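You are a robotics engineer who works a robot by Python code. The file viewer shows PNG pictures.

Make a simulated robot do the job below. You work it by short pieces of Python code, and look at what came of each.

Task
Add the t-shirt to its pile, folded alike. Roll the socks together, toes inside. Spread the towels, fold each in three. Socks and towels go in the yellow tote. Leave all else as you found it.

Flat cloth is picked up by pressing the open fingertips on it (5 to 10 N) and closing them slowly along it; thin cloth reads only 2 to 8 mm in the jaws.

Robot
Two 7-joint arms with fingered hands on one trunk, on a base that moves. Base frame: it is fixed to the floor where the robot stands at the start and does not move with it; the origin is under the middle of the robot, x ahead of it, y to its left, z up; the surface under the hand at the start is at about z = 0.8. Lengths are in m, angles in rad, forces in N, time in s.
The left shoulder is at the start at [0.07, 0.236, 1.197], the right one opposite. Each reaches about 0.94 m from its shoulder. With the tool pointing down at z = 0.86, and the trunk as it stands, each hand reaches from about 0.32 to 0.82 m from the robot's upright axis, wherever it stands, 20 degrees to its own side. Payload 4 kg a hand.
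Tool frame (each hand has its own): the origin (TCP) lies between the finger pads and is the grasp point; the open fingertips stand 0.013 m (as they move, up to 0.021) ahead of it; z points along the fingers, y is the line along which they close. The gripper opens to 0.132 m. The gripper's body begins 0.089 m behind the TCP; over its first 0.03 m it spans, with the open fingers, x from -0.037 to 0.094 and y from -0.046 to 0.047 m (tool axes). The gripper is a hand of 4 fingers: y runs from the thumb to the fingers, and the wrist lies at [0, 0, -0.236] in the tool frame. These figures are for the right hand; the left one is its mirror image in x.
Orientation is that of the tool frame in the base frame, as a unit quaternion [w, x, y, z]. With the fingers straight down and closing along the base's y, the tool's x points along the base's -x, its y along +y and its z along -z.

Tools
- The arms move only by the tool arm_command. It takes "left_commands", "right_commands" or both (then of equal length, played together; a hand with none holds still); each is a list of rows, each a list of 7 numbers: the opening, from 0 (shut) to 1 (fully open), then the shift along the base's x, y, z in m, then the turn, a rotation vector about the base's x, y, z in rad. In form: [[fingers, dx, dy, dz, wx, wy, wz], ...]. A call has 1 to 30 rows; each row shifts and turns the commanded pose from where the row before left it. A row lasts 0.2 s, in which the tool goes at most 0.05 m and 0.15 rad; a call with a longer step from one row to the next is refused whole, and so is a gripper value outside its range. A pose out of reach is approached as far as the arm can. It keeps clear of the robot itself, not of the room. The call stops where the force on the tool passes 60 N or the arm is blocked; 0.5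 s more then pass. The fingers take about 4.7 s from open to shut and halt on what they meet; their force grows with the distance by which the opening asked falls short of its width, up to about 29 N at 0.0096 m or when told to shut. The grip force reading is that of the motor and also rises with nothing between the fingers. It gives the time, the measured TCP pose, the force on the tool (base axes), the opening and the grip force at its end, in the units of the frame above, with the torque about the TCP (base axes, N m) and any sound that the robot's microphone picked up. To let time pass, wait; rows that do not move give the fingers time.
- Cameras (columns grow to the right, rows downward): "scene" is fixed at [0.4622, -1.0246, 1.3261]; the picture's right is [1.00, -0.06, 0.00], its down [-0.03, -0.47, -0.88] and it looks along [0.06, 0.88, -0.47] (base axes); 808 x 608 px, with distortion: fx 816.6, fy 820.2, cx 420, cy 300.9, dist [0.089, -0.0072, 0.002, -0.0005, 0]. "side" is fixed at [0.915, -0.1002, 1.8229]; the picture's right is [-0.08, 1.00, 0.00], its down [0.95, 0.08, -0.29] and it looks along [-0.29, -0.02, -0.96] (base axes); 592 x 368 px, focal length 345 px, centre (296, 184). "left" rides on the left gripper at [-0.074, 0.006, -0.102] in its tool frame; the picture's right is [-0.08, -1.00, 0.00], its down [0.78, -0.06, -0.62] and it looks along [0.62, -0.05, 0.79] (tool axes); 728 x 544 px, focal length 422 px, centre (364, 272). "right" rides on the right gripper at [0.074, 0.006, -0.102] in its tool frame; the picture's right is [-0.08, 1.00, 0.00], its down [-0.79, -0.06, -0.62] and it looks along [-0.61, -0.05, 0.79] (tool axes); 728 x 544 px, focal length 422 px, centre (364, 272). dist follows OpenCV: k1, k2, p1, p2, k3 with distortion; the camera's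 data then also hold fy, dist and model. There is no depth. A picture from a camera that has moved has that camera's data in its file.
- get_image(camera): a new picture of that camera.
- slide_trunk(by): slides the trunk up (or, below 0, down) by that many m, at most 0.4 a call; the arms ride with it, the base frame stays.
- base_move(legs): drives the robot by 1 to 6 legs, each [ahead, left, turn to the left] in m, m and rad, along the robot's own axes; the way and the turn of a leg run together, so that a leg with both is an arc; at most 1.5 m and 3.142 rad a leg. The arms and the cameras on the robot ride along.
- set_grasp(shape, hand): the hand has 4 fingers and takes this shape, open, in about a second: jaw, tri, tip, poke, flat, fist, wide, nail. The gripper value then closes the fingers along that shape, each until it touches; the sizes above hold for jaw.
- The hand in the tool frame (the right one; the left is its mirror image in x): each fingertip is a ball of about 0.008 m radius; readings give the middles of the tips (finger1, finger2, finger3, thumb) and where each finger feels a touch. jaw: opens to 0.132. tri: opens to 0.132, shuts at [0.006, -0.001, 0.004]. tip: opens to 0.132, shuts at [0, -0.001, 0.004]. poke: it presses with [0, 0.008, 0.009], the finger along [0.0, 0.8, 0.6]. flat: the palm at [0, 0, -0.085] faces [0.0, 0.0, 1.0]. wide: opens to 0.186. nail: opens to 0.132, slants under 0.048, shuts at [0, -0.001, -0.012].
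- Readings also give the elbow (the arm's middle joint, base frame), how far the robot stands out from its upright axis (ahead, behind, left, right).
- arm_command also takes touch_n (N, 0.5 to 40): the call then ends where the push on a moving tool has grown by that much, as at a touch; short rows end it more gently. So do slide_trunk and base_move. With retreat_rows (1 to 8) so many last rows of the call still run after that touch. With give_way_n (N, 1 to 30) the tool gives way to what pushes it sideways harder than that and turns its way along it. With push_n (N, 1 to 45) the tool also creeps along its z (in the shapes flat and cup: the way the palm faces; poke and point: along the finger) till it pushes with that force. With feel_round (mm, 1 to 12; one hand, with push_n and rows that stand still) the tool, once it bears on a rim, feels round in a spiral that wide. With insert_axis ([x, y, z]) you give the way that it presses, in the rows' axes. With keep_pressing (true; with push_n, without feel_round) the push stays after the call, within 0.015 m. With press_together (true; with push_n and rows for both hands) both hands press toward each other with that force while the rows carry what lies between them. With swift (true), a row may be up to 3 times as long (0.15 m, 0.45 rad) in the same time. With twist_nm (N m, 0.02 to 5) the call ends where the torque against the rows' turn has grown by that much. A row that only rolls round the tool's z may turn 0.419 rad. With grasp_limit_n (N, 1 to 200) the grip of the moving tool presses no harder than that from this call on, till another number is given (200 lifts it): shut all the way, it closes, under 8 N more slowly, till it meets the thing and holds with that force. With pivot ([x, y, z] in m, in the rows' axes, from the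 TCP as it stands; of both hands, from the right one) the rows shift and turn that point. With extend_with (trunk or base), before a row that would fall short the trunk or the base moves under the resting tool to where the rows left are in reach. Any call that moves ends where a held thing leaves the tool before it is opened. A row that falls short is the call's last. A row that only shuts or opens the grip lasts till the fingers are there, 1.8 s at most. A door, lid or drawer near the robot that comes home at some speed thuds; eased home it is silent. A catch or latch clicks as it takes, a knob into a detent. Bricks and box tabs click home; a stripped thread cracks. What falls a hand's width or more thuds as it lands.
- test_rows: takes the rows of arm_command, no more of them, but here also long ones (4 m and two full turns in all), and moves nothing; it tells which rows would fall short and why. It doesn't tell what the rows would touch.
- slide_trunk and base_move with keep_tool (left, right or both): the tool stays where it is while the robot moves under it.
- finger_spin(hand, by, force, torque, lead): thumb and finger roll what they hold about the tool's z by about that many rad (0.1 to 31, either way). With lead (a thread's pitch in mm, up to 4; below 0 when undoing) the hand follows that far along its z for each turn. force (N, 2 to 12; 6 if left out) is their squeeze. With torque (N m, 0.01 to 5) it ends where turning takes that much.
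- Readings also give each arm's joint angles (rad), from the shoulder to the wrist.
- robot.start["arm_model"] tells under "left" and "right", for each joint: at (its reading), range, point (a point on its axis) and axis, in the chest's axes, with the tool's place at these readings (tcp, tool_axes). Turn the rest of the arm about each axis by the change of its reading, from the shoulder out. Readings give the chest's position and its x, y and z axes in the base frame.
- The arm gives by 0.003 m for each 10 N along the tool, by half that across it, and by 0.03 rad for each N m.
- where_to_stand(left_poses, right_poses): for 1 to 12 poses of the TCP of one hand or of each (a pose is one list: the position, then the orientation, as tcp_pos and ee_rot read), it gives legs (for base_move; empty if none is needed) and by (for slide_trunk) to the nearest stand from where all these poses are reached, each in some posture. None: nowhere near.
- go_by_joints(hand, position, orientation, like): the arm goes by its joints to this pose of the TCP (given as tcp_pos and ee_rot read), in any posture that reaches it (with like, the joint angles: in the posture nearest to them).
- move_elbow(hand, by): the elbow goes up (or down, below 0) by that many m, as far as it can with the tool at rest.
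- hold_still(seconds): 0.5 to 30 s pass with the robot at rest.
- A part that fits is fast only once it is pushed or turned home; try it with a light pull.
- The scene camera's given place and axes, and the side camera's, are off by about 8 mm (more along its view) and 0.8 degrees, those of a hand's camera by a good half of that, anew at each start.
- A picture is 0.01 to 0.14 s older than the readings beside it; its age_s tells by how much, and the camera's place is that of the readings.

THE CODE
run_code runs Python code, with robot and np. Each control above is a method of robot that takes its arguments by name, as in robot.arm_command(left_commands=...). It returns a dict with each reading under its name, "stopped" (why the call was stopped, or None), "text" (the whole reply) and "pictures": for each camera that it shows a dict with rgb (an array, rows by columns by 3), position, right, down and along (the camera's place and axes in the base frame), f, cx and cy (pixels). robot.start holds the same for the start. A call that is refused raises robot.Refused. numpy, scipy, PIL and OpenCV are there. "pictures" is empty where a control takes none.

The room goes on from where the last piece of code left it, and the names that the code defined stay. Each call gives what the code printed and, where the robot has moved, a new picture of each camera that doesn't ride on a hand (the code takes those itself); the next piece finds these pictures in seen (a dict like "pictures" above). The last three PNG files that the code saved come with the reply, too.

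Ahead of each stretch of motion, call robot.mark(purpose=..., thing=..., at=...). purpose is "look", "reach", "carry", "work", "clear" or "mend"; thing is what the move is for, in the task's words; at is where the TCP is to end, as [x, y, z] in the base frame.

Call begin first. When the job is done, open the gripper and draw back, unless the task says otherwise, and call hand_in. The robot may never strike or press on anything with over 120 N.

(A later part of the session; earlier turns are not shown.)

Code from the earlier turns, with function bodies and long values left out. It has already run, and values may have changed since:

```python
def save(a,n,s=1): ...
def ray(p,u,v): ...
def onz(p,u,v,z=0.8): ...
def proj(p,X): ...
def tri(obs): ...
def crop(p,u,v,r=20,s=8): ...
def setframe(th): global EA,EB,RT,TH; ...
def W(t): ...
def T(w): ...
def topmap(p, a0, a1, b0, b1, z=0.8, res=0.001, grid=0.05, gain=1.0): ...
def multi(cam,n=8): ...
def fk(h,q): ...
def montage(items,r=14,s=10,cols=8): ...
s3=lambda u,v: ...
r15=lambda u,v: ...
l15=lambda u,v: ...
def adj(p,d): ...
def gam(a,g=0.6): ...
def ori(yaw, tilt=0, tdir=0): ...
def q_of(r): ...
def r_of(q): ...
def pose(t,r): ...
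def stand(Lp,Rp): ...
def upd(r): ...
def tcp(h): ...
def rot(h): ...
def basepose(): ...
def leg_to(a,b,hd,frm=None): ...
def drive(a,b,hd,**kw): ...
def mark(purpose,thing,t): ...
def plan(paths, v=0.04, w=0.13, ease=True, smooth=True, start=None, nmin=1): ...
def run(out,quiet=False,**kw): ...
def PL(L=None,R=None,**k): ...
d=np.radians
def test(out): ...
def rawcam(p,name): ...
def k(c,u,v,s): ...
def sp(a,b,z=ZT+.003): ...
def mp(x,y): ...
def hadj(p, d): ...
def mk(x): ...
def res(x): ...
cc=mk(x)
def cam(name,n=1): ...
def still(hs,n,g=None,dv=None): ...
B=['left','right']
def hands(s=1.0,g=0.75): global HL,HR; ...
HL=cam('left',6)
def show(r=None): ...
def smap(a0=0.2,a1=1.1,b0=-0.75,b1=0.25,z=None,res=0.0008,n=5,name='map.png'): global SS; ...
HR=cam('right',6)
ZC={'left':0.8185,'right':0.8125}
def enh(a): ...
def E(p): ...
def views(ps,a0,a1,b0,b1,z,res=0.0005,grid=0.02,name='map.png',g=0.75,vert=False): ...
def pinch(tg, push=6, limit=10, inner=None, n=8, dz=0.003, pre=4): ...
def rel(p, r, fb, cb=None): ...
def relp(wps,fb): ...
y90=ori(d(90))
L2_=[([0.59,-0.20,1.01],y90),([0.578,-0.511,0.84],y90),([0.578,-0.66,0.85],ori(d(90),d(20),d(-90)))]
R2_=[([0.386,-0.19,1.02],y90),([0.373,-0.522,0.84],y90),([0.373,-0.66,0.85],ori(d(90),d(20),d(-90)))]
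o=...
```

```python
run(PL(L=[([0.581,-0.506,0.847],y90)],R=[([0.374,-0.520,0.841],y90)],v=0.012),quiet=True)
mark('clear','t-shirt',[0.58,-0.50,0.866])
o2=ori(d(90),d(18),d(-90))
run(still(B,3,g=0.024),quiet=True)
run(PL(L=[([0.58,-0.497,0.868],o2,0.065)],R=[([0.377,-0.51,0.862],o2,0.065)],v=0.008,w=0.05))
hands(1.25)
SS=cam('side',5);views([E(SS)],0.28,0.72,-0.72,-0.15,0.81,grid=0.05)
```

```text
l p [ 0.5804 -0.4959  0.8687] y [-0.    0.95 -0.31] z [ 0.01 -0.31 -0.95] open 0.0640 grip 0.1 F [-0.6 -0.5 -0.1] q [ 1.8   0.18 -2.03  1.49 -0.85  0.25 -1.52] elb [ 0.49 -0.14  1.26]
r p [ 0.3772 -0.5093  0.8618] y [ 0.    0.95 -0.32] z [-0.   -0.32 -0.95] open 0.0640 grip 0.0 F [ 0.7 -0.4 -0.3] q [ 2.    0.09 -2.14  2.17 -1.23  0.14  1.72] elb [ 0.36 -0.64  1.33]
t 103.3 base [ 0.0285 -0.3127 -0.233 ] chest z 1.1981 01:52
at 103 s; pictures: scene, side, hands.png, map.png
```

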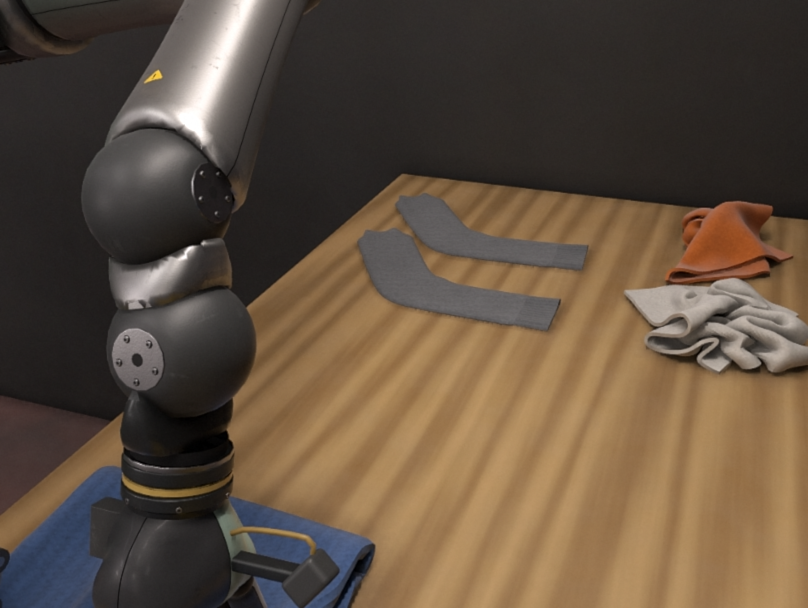

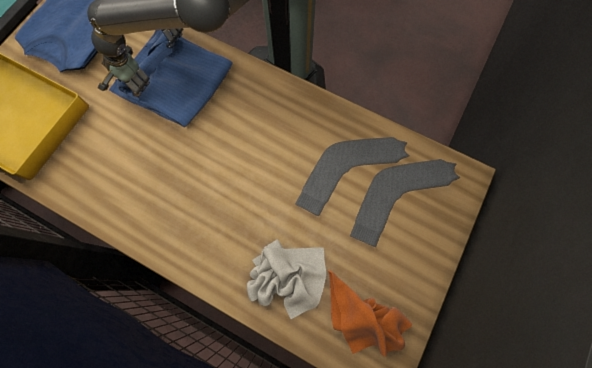

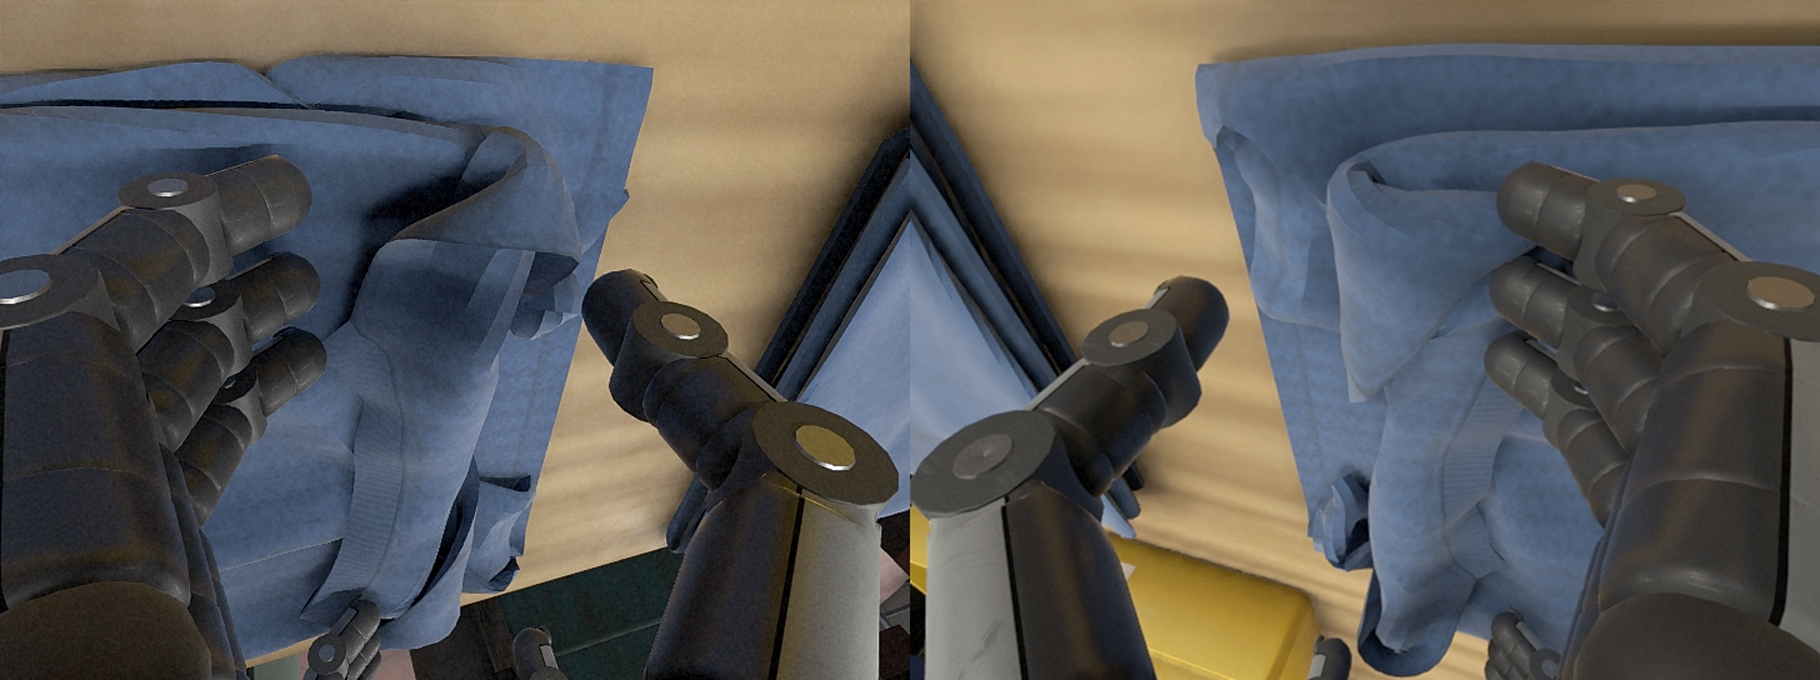

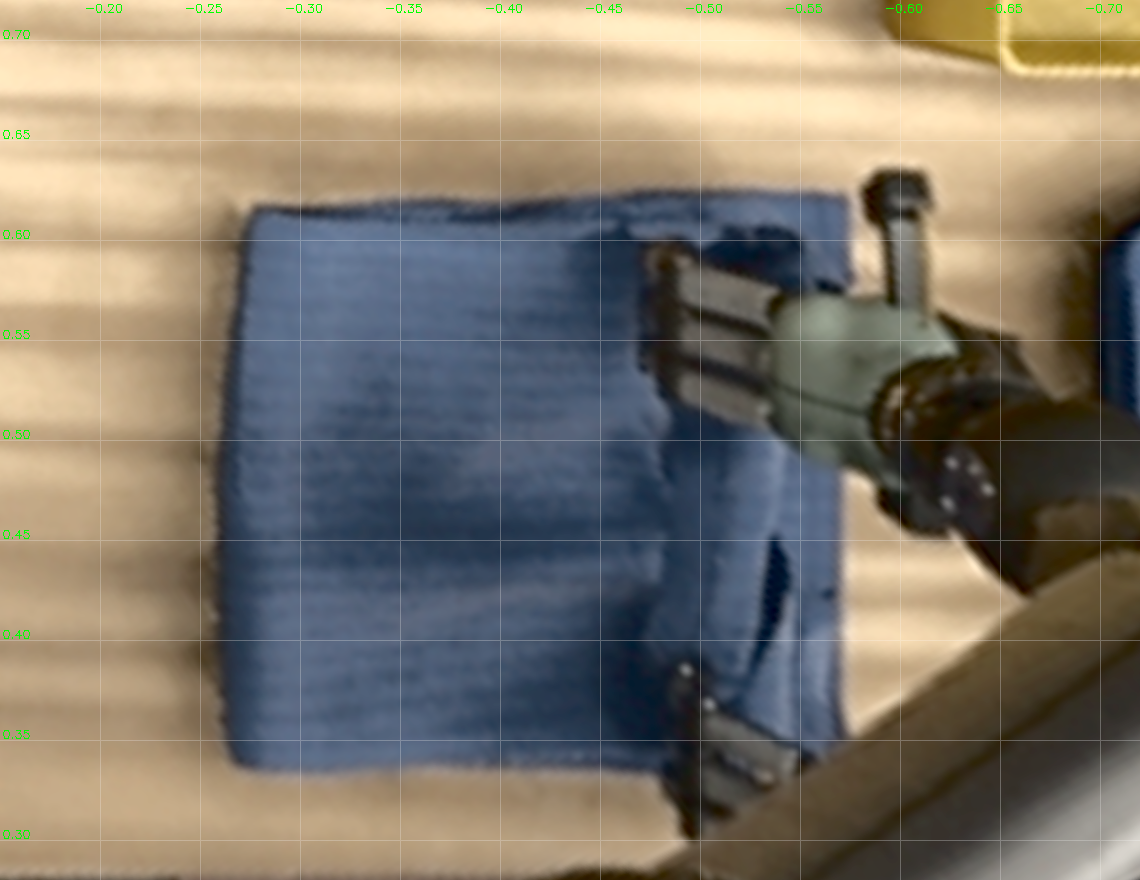

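```python
mark('work','t-shirt',[0.575,-0.655,0.846])
o=PL(L=[([0.573,-0.482,0.858],o2),([0.571,-0.495,0.850],o2),([0.574,-0.57,0.849],o2),([0.578,-0.655,0.846],o2)],R=[([0.385,-0.484,0.852],o2),([0.385,-0.497,0.843],o2),([0.382,-0.575,0.842],o2),([0.378,-0.66,0.839],o2)],v=0.018)
if test(o):
    run(o);hands(1.25)
    SS=cam('side',5);views([E(SS)],0.28,0.72,-0.72,-0.15,0.81,grid=0.05)
```

```text
13 rows: every row is in reach
l p [ 0.5774 -0.6557  0.8453] y [ 0.    0.95 -0.31] z [-0.01 -0.31 -0.95] open 0.0642 grip 0.0 F [-1.2  0.2  0.4] q [ 1.66 -0.35 -2.11  0.76 -0.86  0.5  -1.57] elb [ 0.42 -0.31  1.21]
r p [ 0.3783 -0.6609  0.8389] y [-0.01  0.95 -0.31] z [ 0.   -0.31 -0.95] open 0.0642 grip 0.1 F [ 1.   0.3 -0.1] q [ 2.01  0.51 -2.35  2.21 -1.21 -0.07  1.33] elb [ 0.29 -0.77  1.31]
t 106.4 base [ 0.0285 -0.3127 -0.233 ] chest z 1.1988 01:53
at 106 s; pictures: scene, side, hands.png, map.png
```

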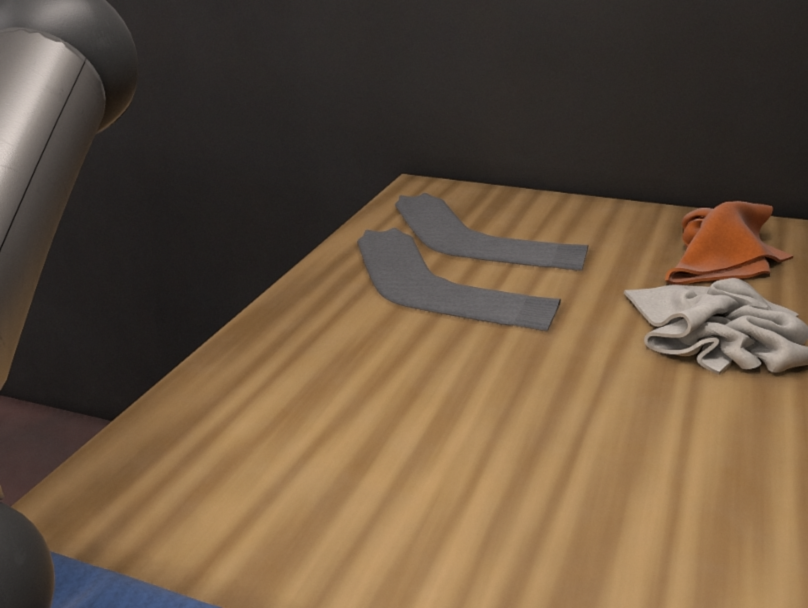

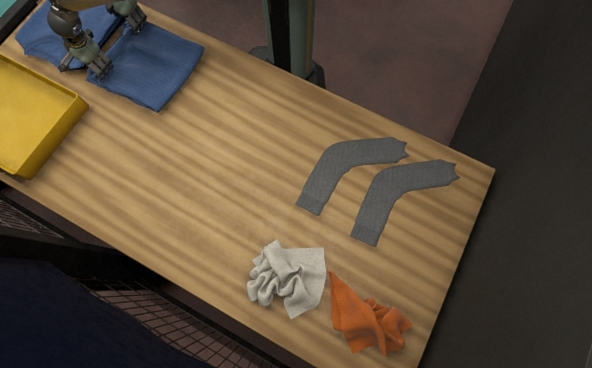

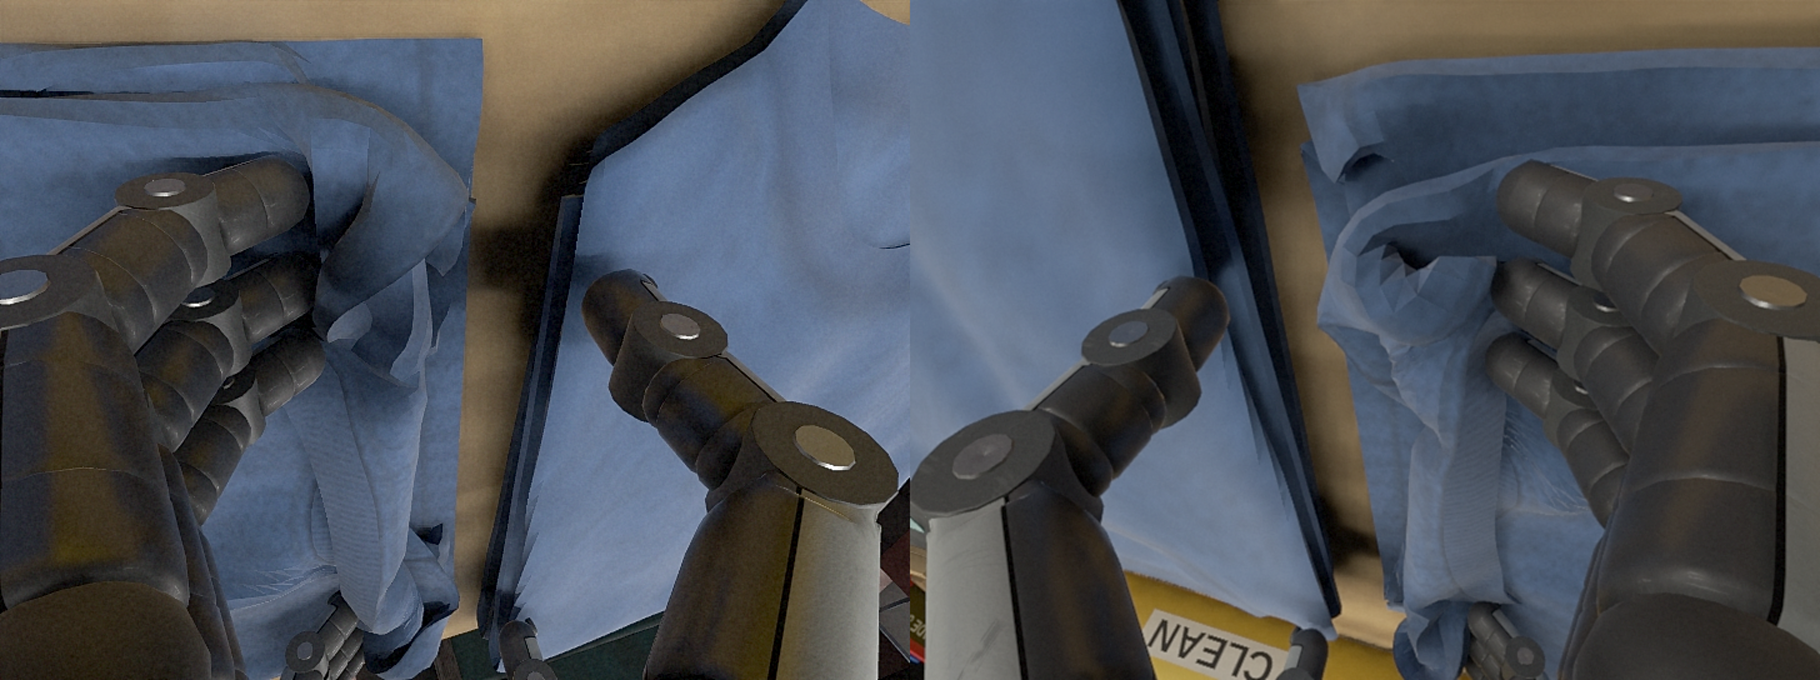

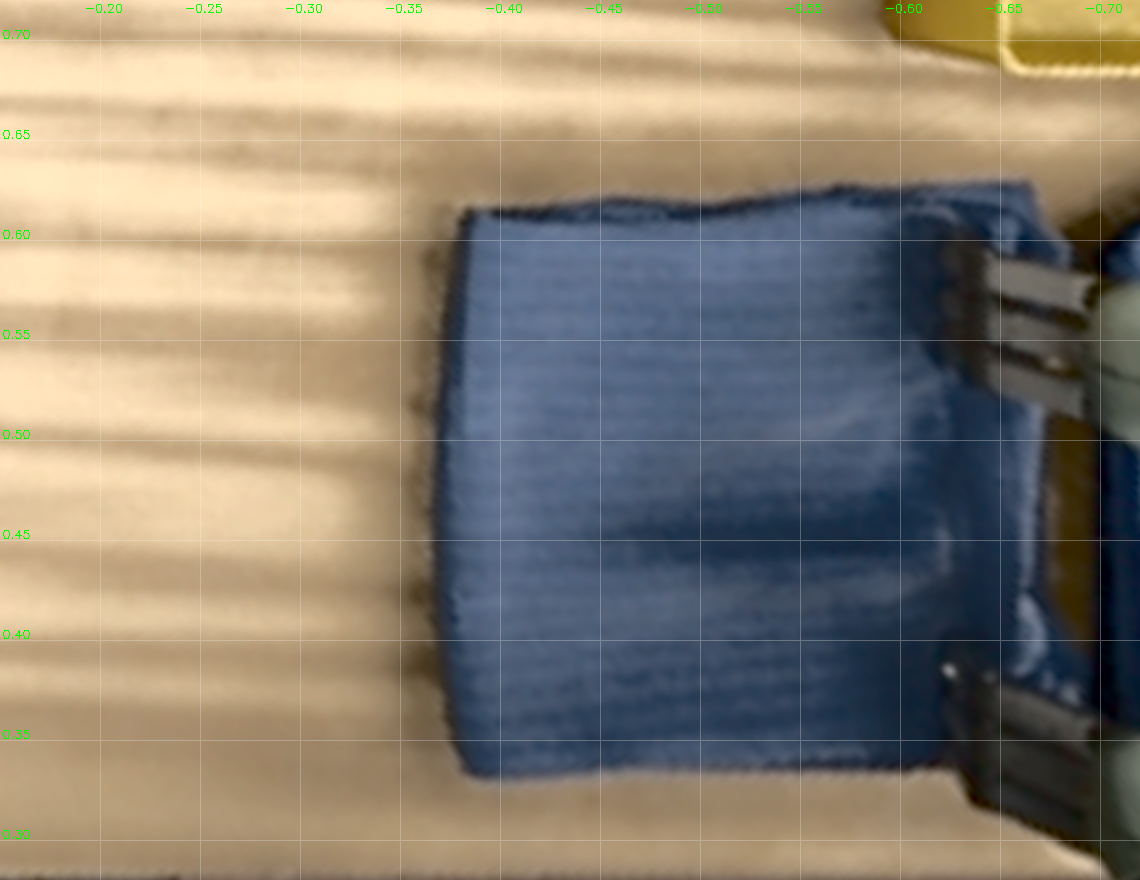

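```python
OFF={'left':0.0055,'right':-0.001}
def tipat(h,p,r,y,z=0.005):
    # TCP (as told) that puts the tip's middle, at tool [0,y,z], on the true point p
    return np.array(p,float)+[0,0,OFF[h]]-RT.T@r.apply([0,y,z])
for h in B: print(tcp(h)+RT.T@rot(h).apply([0,0.04,0.005])-[0,0,OFF[h]])
o3=ori(d(90),d(28),d(-90));o4=ori(d(90),d(34),d(-90))
wp=lambda h,a:[(tipat(h,[a,-0.632,0.838],o2,0.04),o2),(tipat(h,[a,-0.662,0.853],o3,0.04),o3),(tipat(h,[a,-0.705,0.85],o4,0.04),o4)]
o=PL(L=wp('left',0.575),R=wp('right',0.381),v=0.014)
if test(o):
    run(o);hands(1.25)
    SS=cam('side',5);views([E(SS)],0.28,0.72,-0.82,-0.25,0.81,grid=0.05)
```

```text
[ 0.5773 -0.6193  0.8226]
[ 0.3781 -0.6243  0.8229]
8 rows: every row is in reach
l p [ 0.5759 -0.7351  0.8815] y [ 0.01  0.83 -0.56] z [ 0.   -0.56 -0.83] open 0.0642 grip 0.1 F [-1.1 -0.6  0.1] q [ 1.61 -0.33 -1.98  0.75 -0.66  0.4  -1.56] elb [ 0.43 -0.31  1.2 ]
r p [ 0.3813 -0.7352  0.8756] y [ 0.    0.83 -0.56] z [ 0.   -0.56 -0.83] open 0.0642 grip 0.0 F [ 0.9 -0.3 -0.5] q [ 2.11  0.39 -2.49  2.2  -1.32 -0.08  1.38] elb [ 0.3  -0.73  1.35]
t 108.5 base [ 0.0285 -0.3127 -0.233 ] chest z 1.1987 01:54
at 109 s; pictures: scene, side, hands.png, map.png
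```

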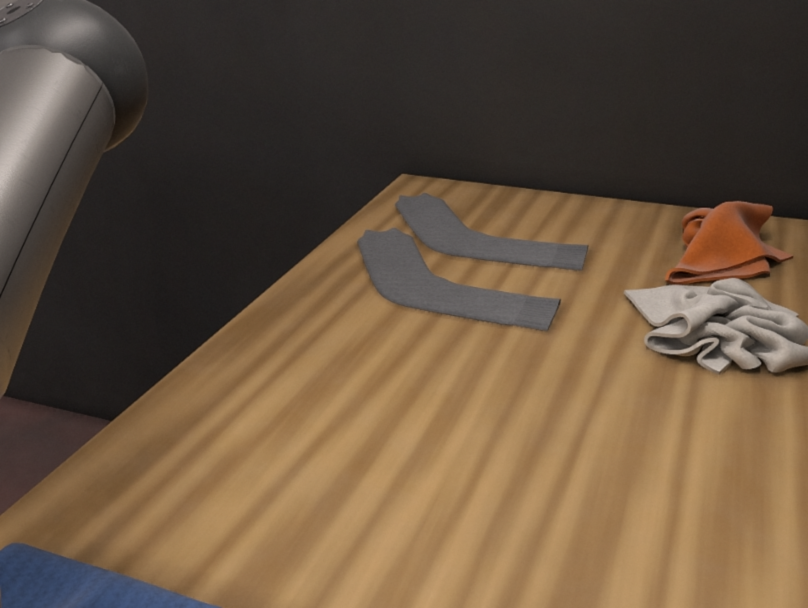

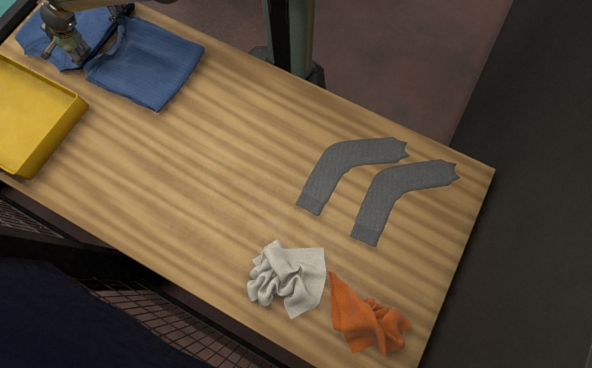

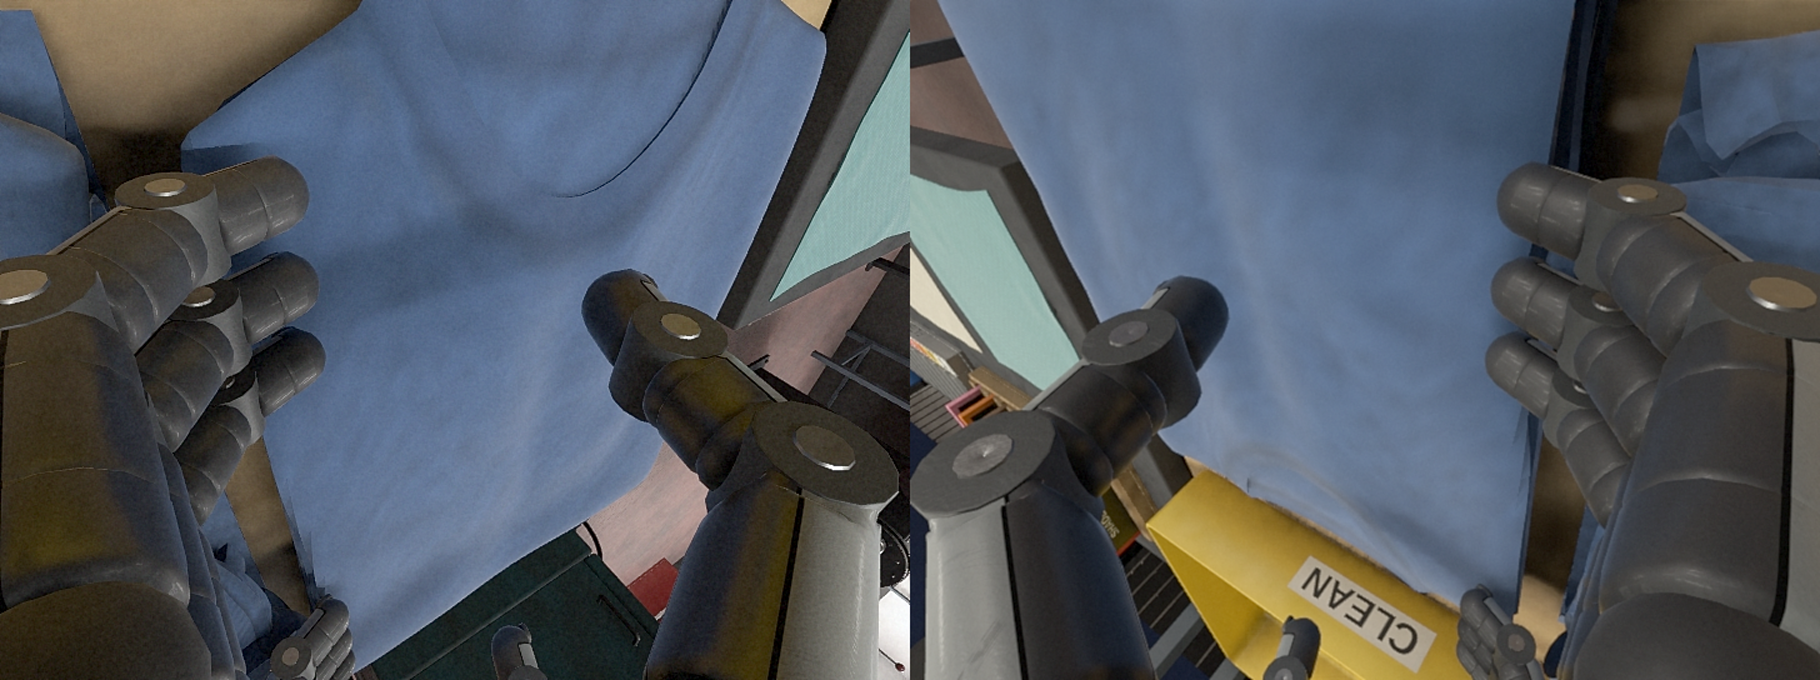

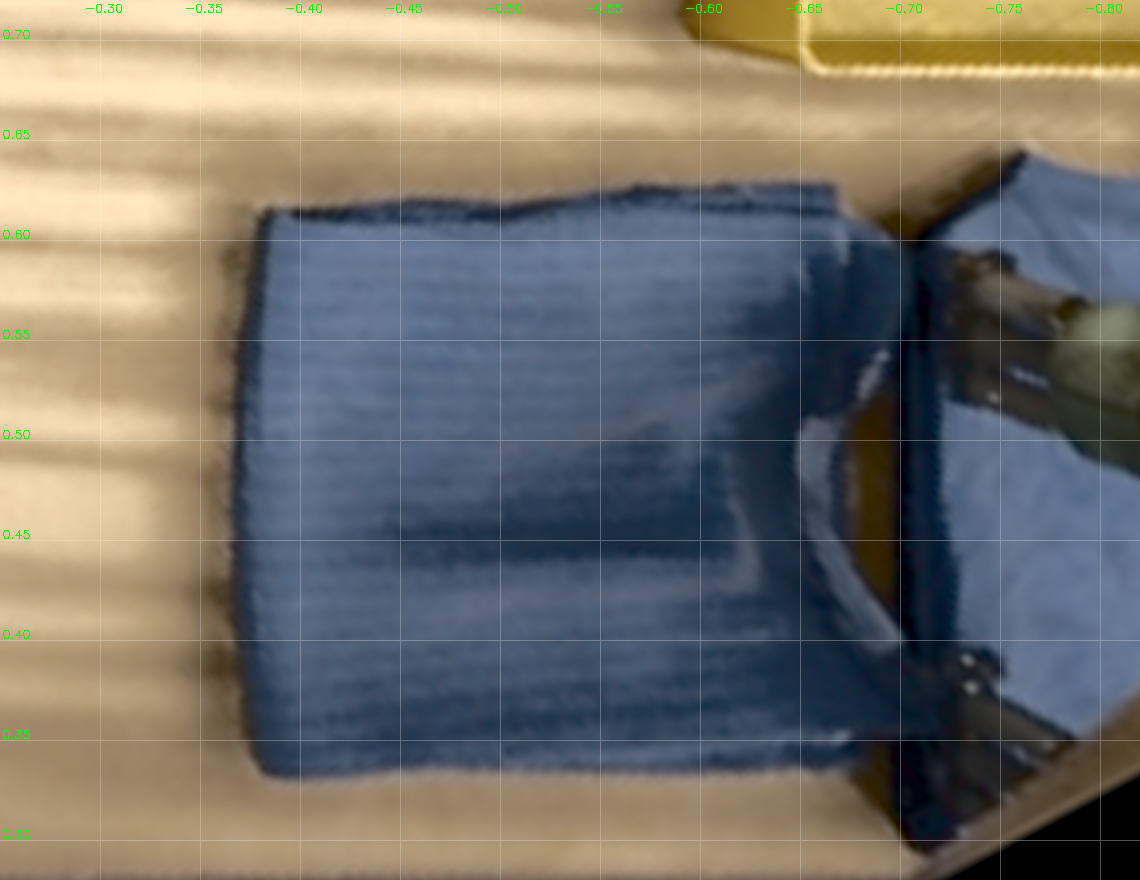

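```python
mark('reach','t-shirt',[0.58,-0.41,0.83])
o=PL(L=[([0.576,-0.725,0.915],ori(d(90),d(26),d(-90))),([0.577,-0.62,0.935],ori(d(90),d(6),d(-90)))],R=[([0.38,-0.725,0.91],ori(d(90),d(26),d(-90))),([0.375,-0.62,0.93],ori(d(90),d(6),d(-90)))],v=0.035)
if test(o):
    run(o);hands(1.25)
    SS=cam('side',5);views([E(SS),E(HL),E(HR)],0.28,0.68,-0.78,-0.5,0.825,grid=0.05)
```

```text
6 rows: left hand would fall short: row 2, 3 (row 2: joint 2 at its end (1 is at the shoulder); short by 0.015 m and 0.07 rad; no clear posture reaches the last pose from here; it does with the base 0.1 m ahead and 0.0 to the left; it does with the tool turned by [-0.244, 0.105, 0.0] rad about the base axes; with extend_with the robot looks for a place from which the rows are in reach)
at 109 s; pictures: scene, side
```

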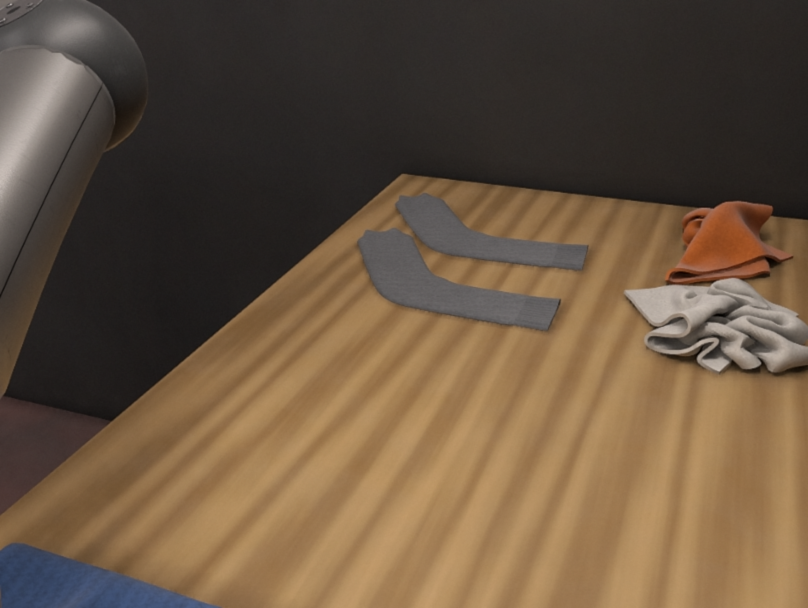

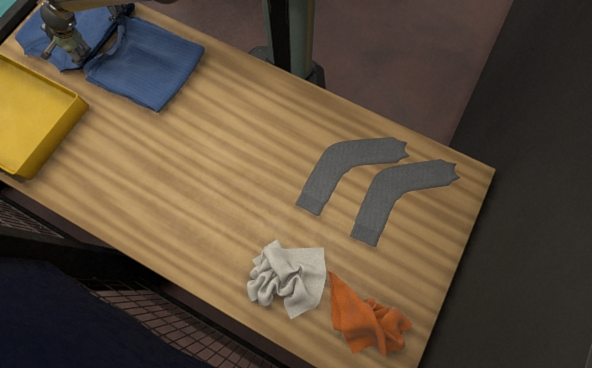

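```python
o=PL(L=[([0.574,-0.725,0.912],ori(d(90),d(34),d(-90))),([0.575,-0.62,0.935],ori(d(90),d(16),d(-90)))],R=[([0.378,-0.725,0.907],ori(d(90),d(34),d(-90))),([0.375,-0.62,0.93],ori(d(90),d(16),d(-90)))],v=0.035)
if test(o):
    run(o);hands(1.25)
    SS=cam('side',5);views([E(SS),E(HL),E(HR)],0.28,0.68,-0.78,-0.5,0.825,grid=0.05)
```

```text
6 rows: every row is in reach
l p [ 0.5737 -0.6199  0.9356] y [-0.01  0.96 -0.28] z [ 0.   -0.28 -0.96] open 0.0642 grip 0.1 F [-0.6 -0.5  0. ] q [ 1.86 -0.21 -1.99  1.02 -0.98  0.5  -1.52] elb [ 0.44 -0.27  1.28]
r p [ 0.3761 -0.6196  0.9294] y [-0.    0.96 -0.28] z [-0.01 -0.28 -0.96] open 0.0642 grip 0.1 F [ 0.6 -0.5 -0.2] q [ 2.25  0.46 -2.25  2.3  -1.23  0.21  1.42] elb [ 0.27 -0.74  1.39]
t 110.8 base [ 0.0284 -0.3127 -0.233 ] chest z 1.1984 01:55
at 111 s; pictures: scene, side, hands.png, map.png
```

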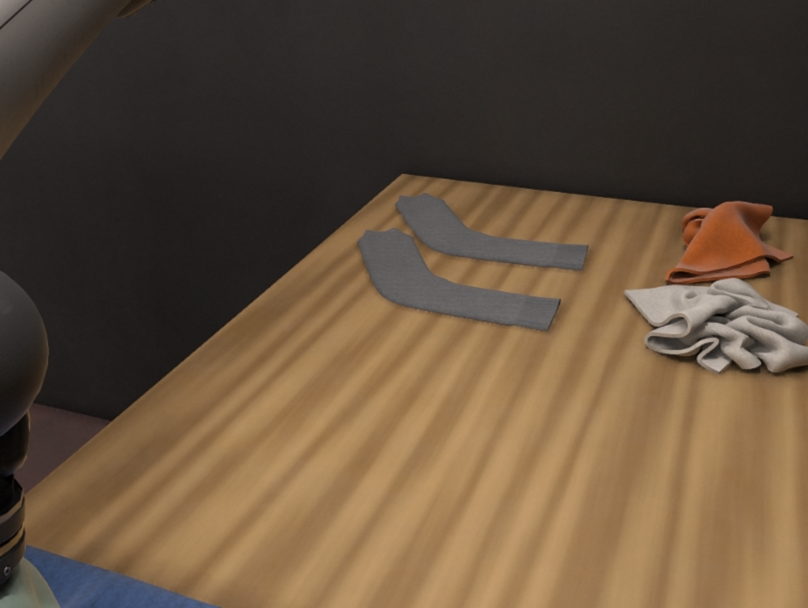

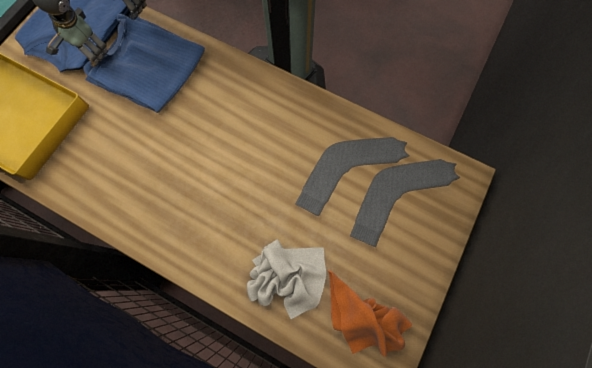

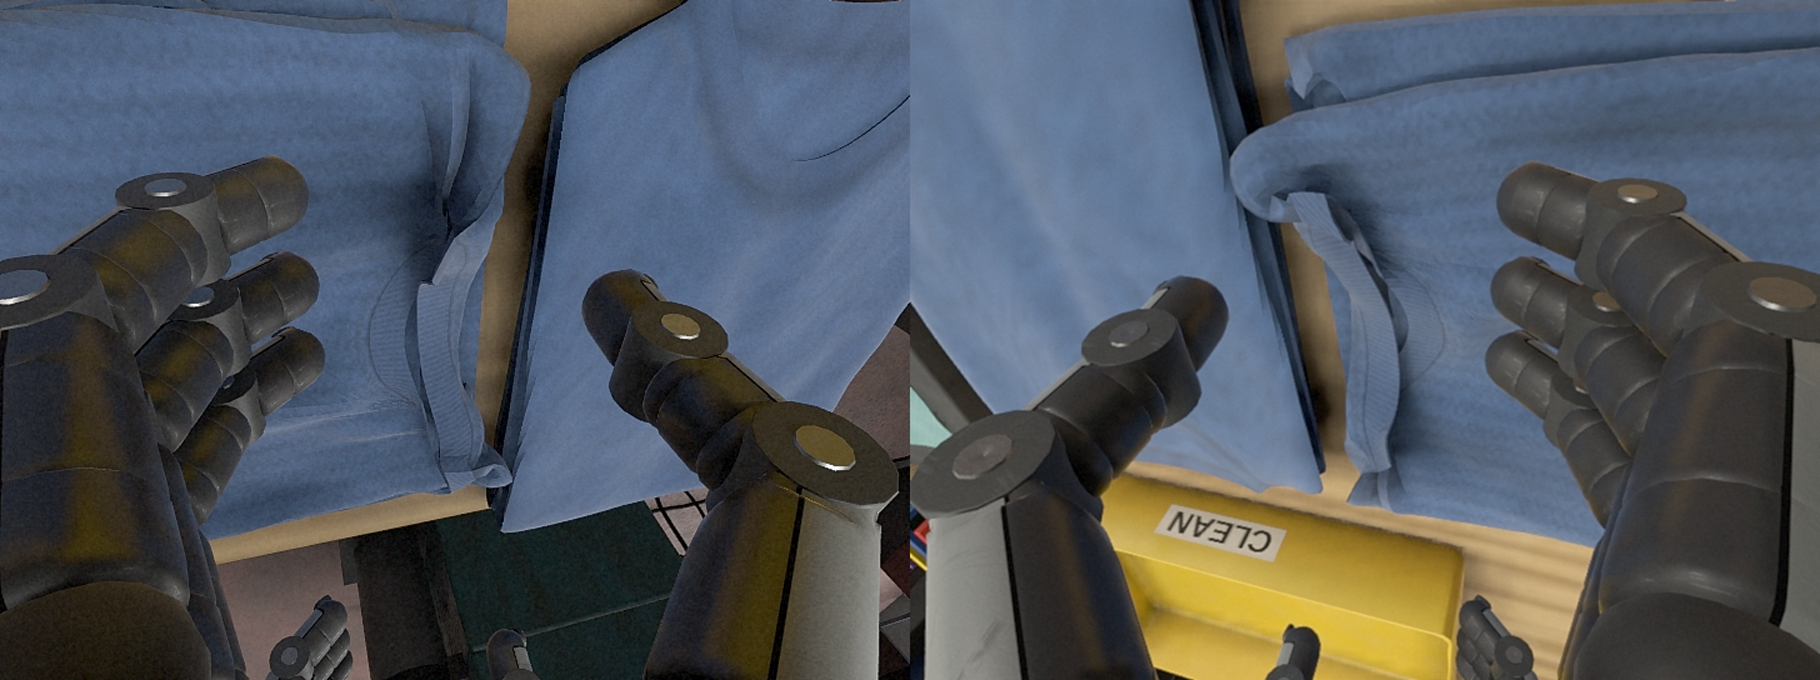

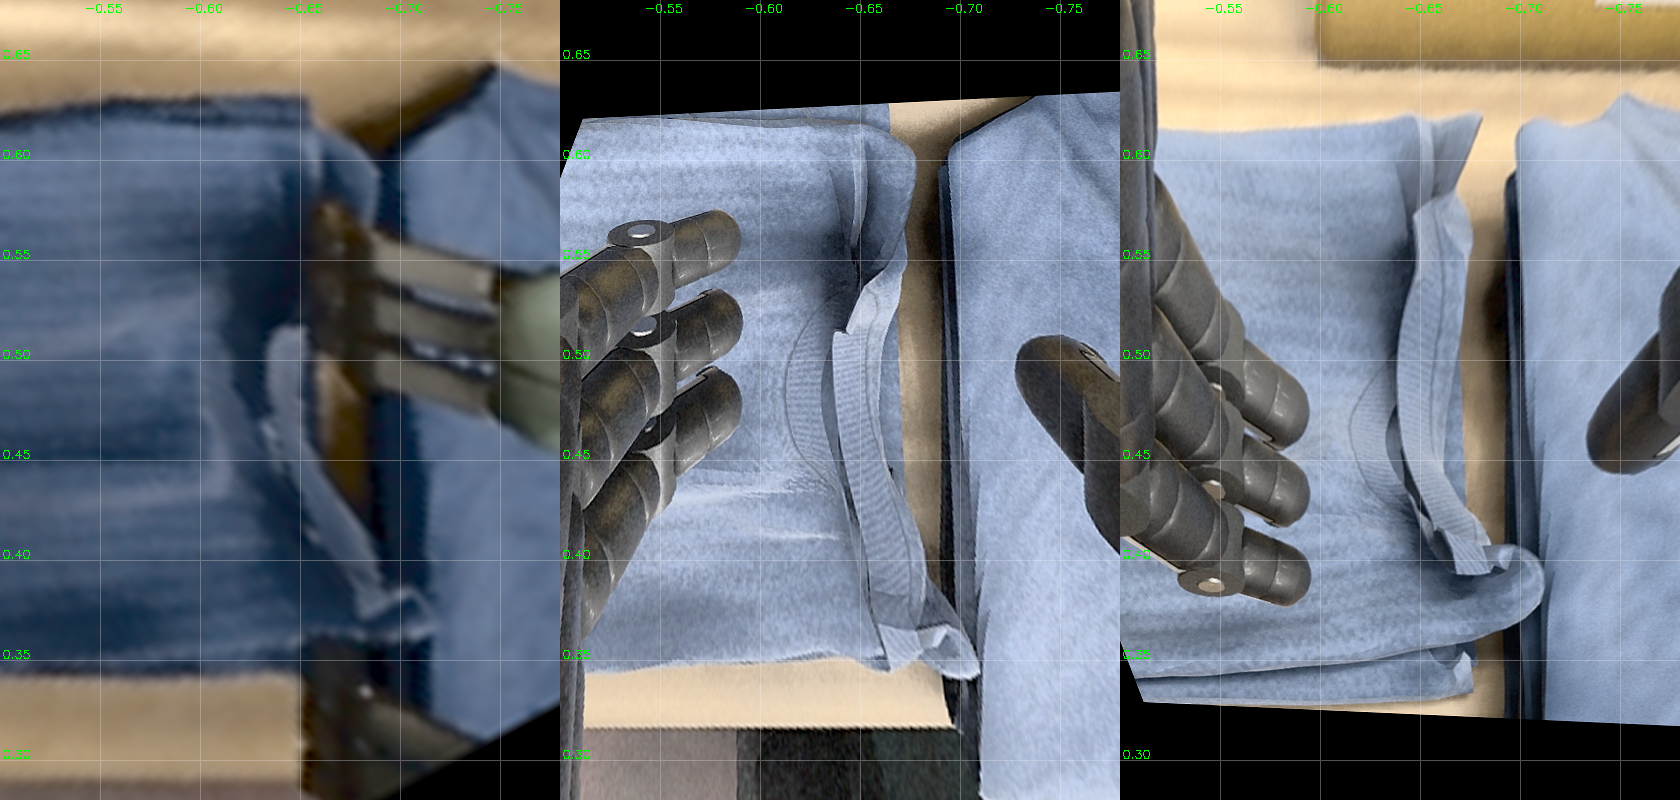

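```python
views([cc['R3'],cc['L2'],HL],-1.0,1.0,-1.9,0.2,0.0,res=0.0035,grid=0.2,g=0.5)
```

```text
at 111 s; pictures: map.png
```

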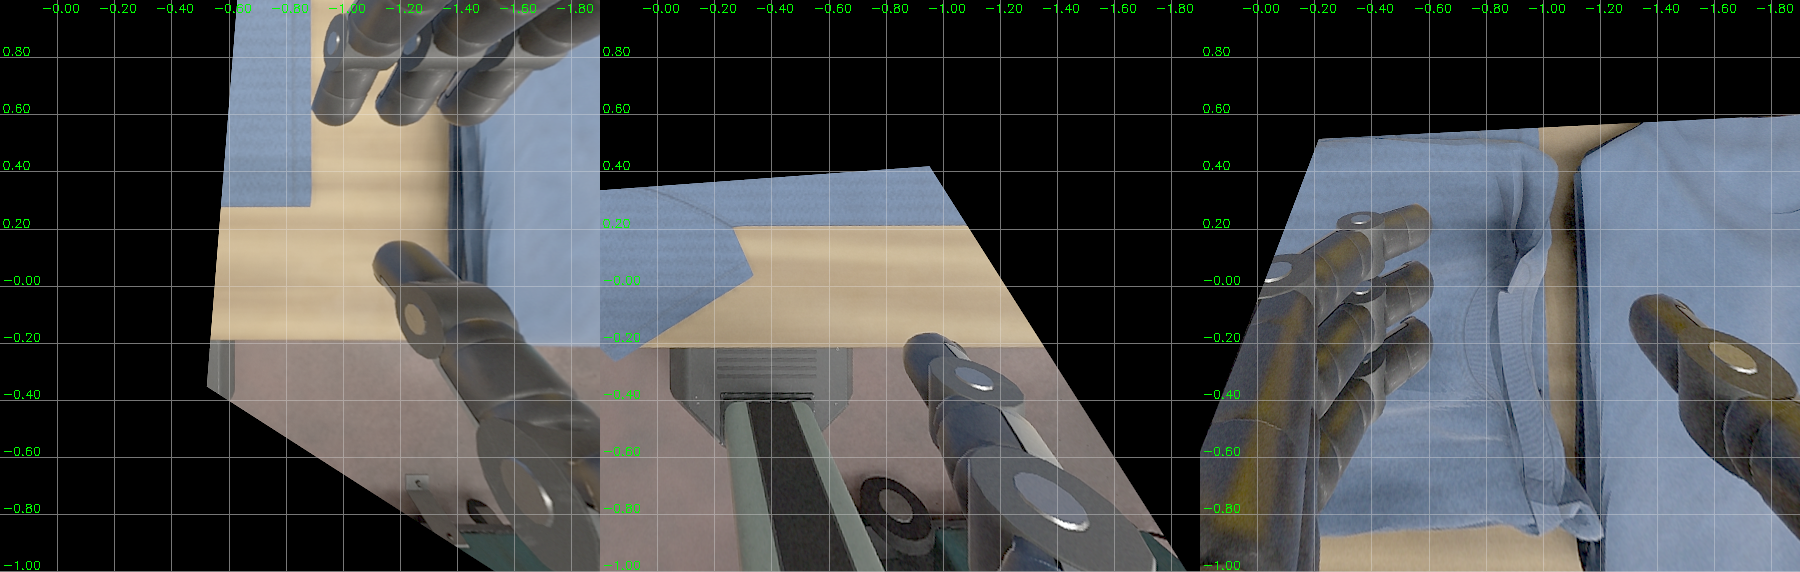

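```python
o5=ori(d(90),d(12),d(-90))
o=PL(L=[([0.582,-0.405,0.89],o5,0.052)],R=[([0.366,-0.40,0.885],o5,0.052)],v=0.04)
if test(o):
    run(o);hands(1.25)
    SS=cam('side',5);views([E(SS),E(HL),E(HR)],0.30,0.66,-0.5,-0.28,0.81,grid=0.02,res=0.0004)
```

```text
7 rows: every row is in reach
l p [ 0.5826 -0.4045  0.8902] y [ 0.    0.98 -0.21] z [-0.   -0.21 -0.98] open 0.0523 grip 0.1 F [-0.4 -0.3  0. ] q [ 1.9   0.34 -2.06  1.66 -0.94  0.28 -1.56] elb [ 0.48 -0.08  1.29]
r p [ 0.3652 -0.4     0.8859] y [-0.    0.98 -0.2 ] z [ 0.   -0.2  -0.98] open 0.0515 grip 0.0 F [ 0.7 -0.3 -0.1] q [ 2.05 -0.07 -1.98  2.11 -1.16  0.26  1.86] elb [ 0.36 -0.58  1.35]
t 113.4 base [ 0.0285 -0.3127 -0.233 ] chest z 1.1984 01:56
at 113 s; pictures: scene, side, hands.png, map.png
```

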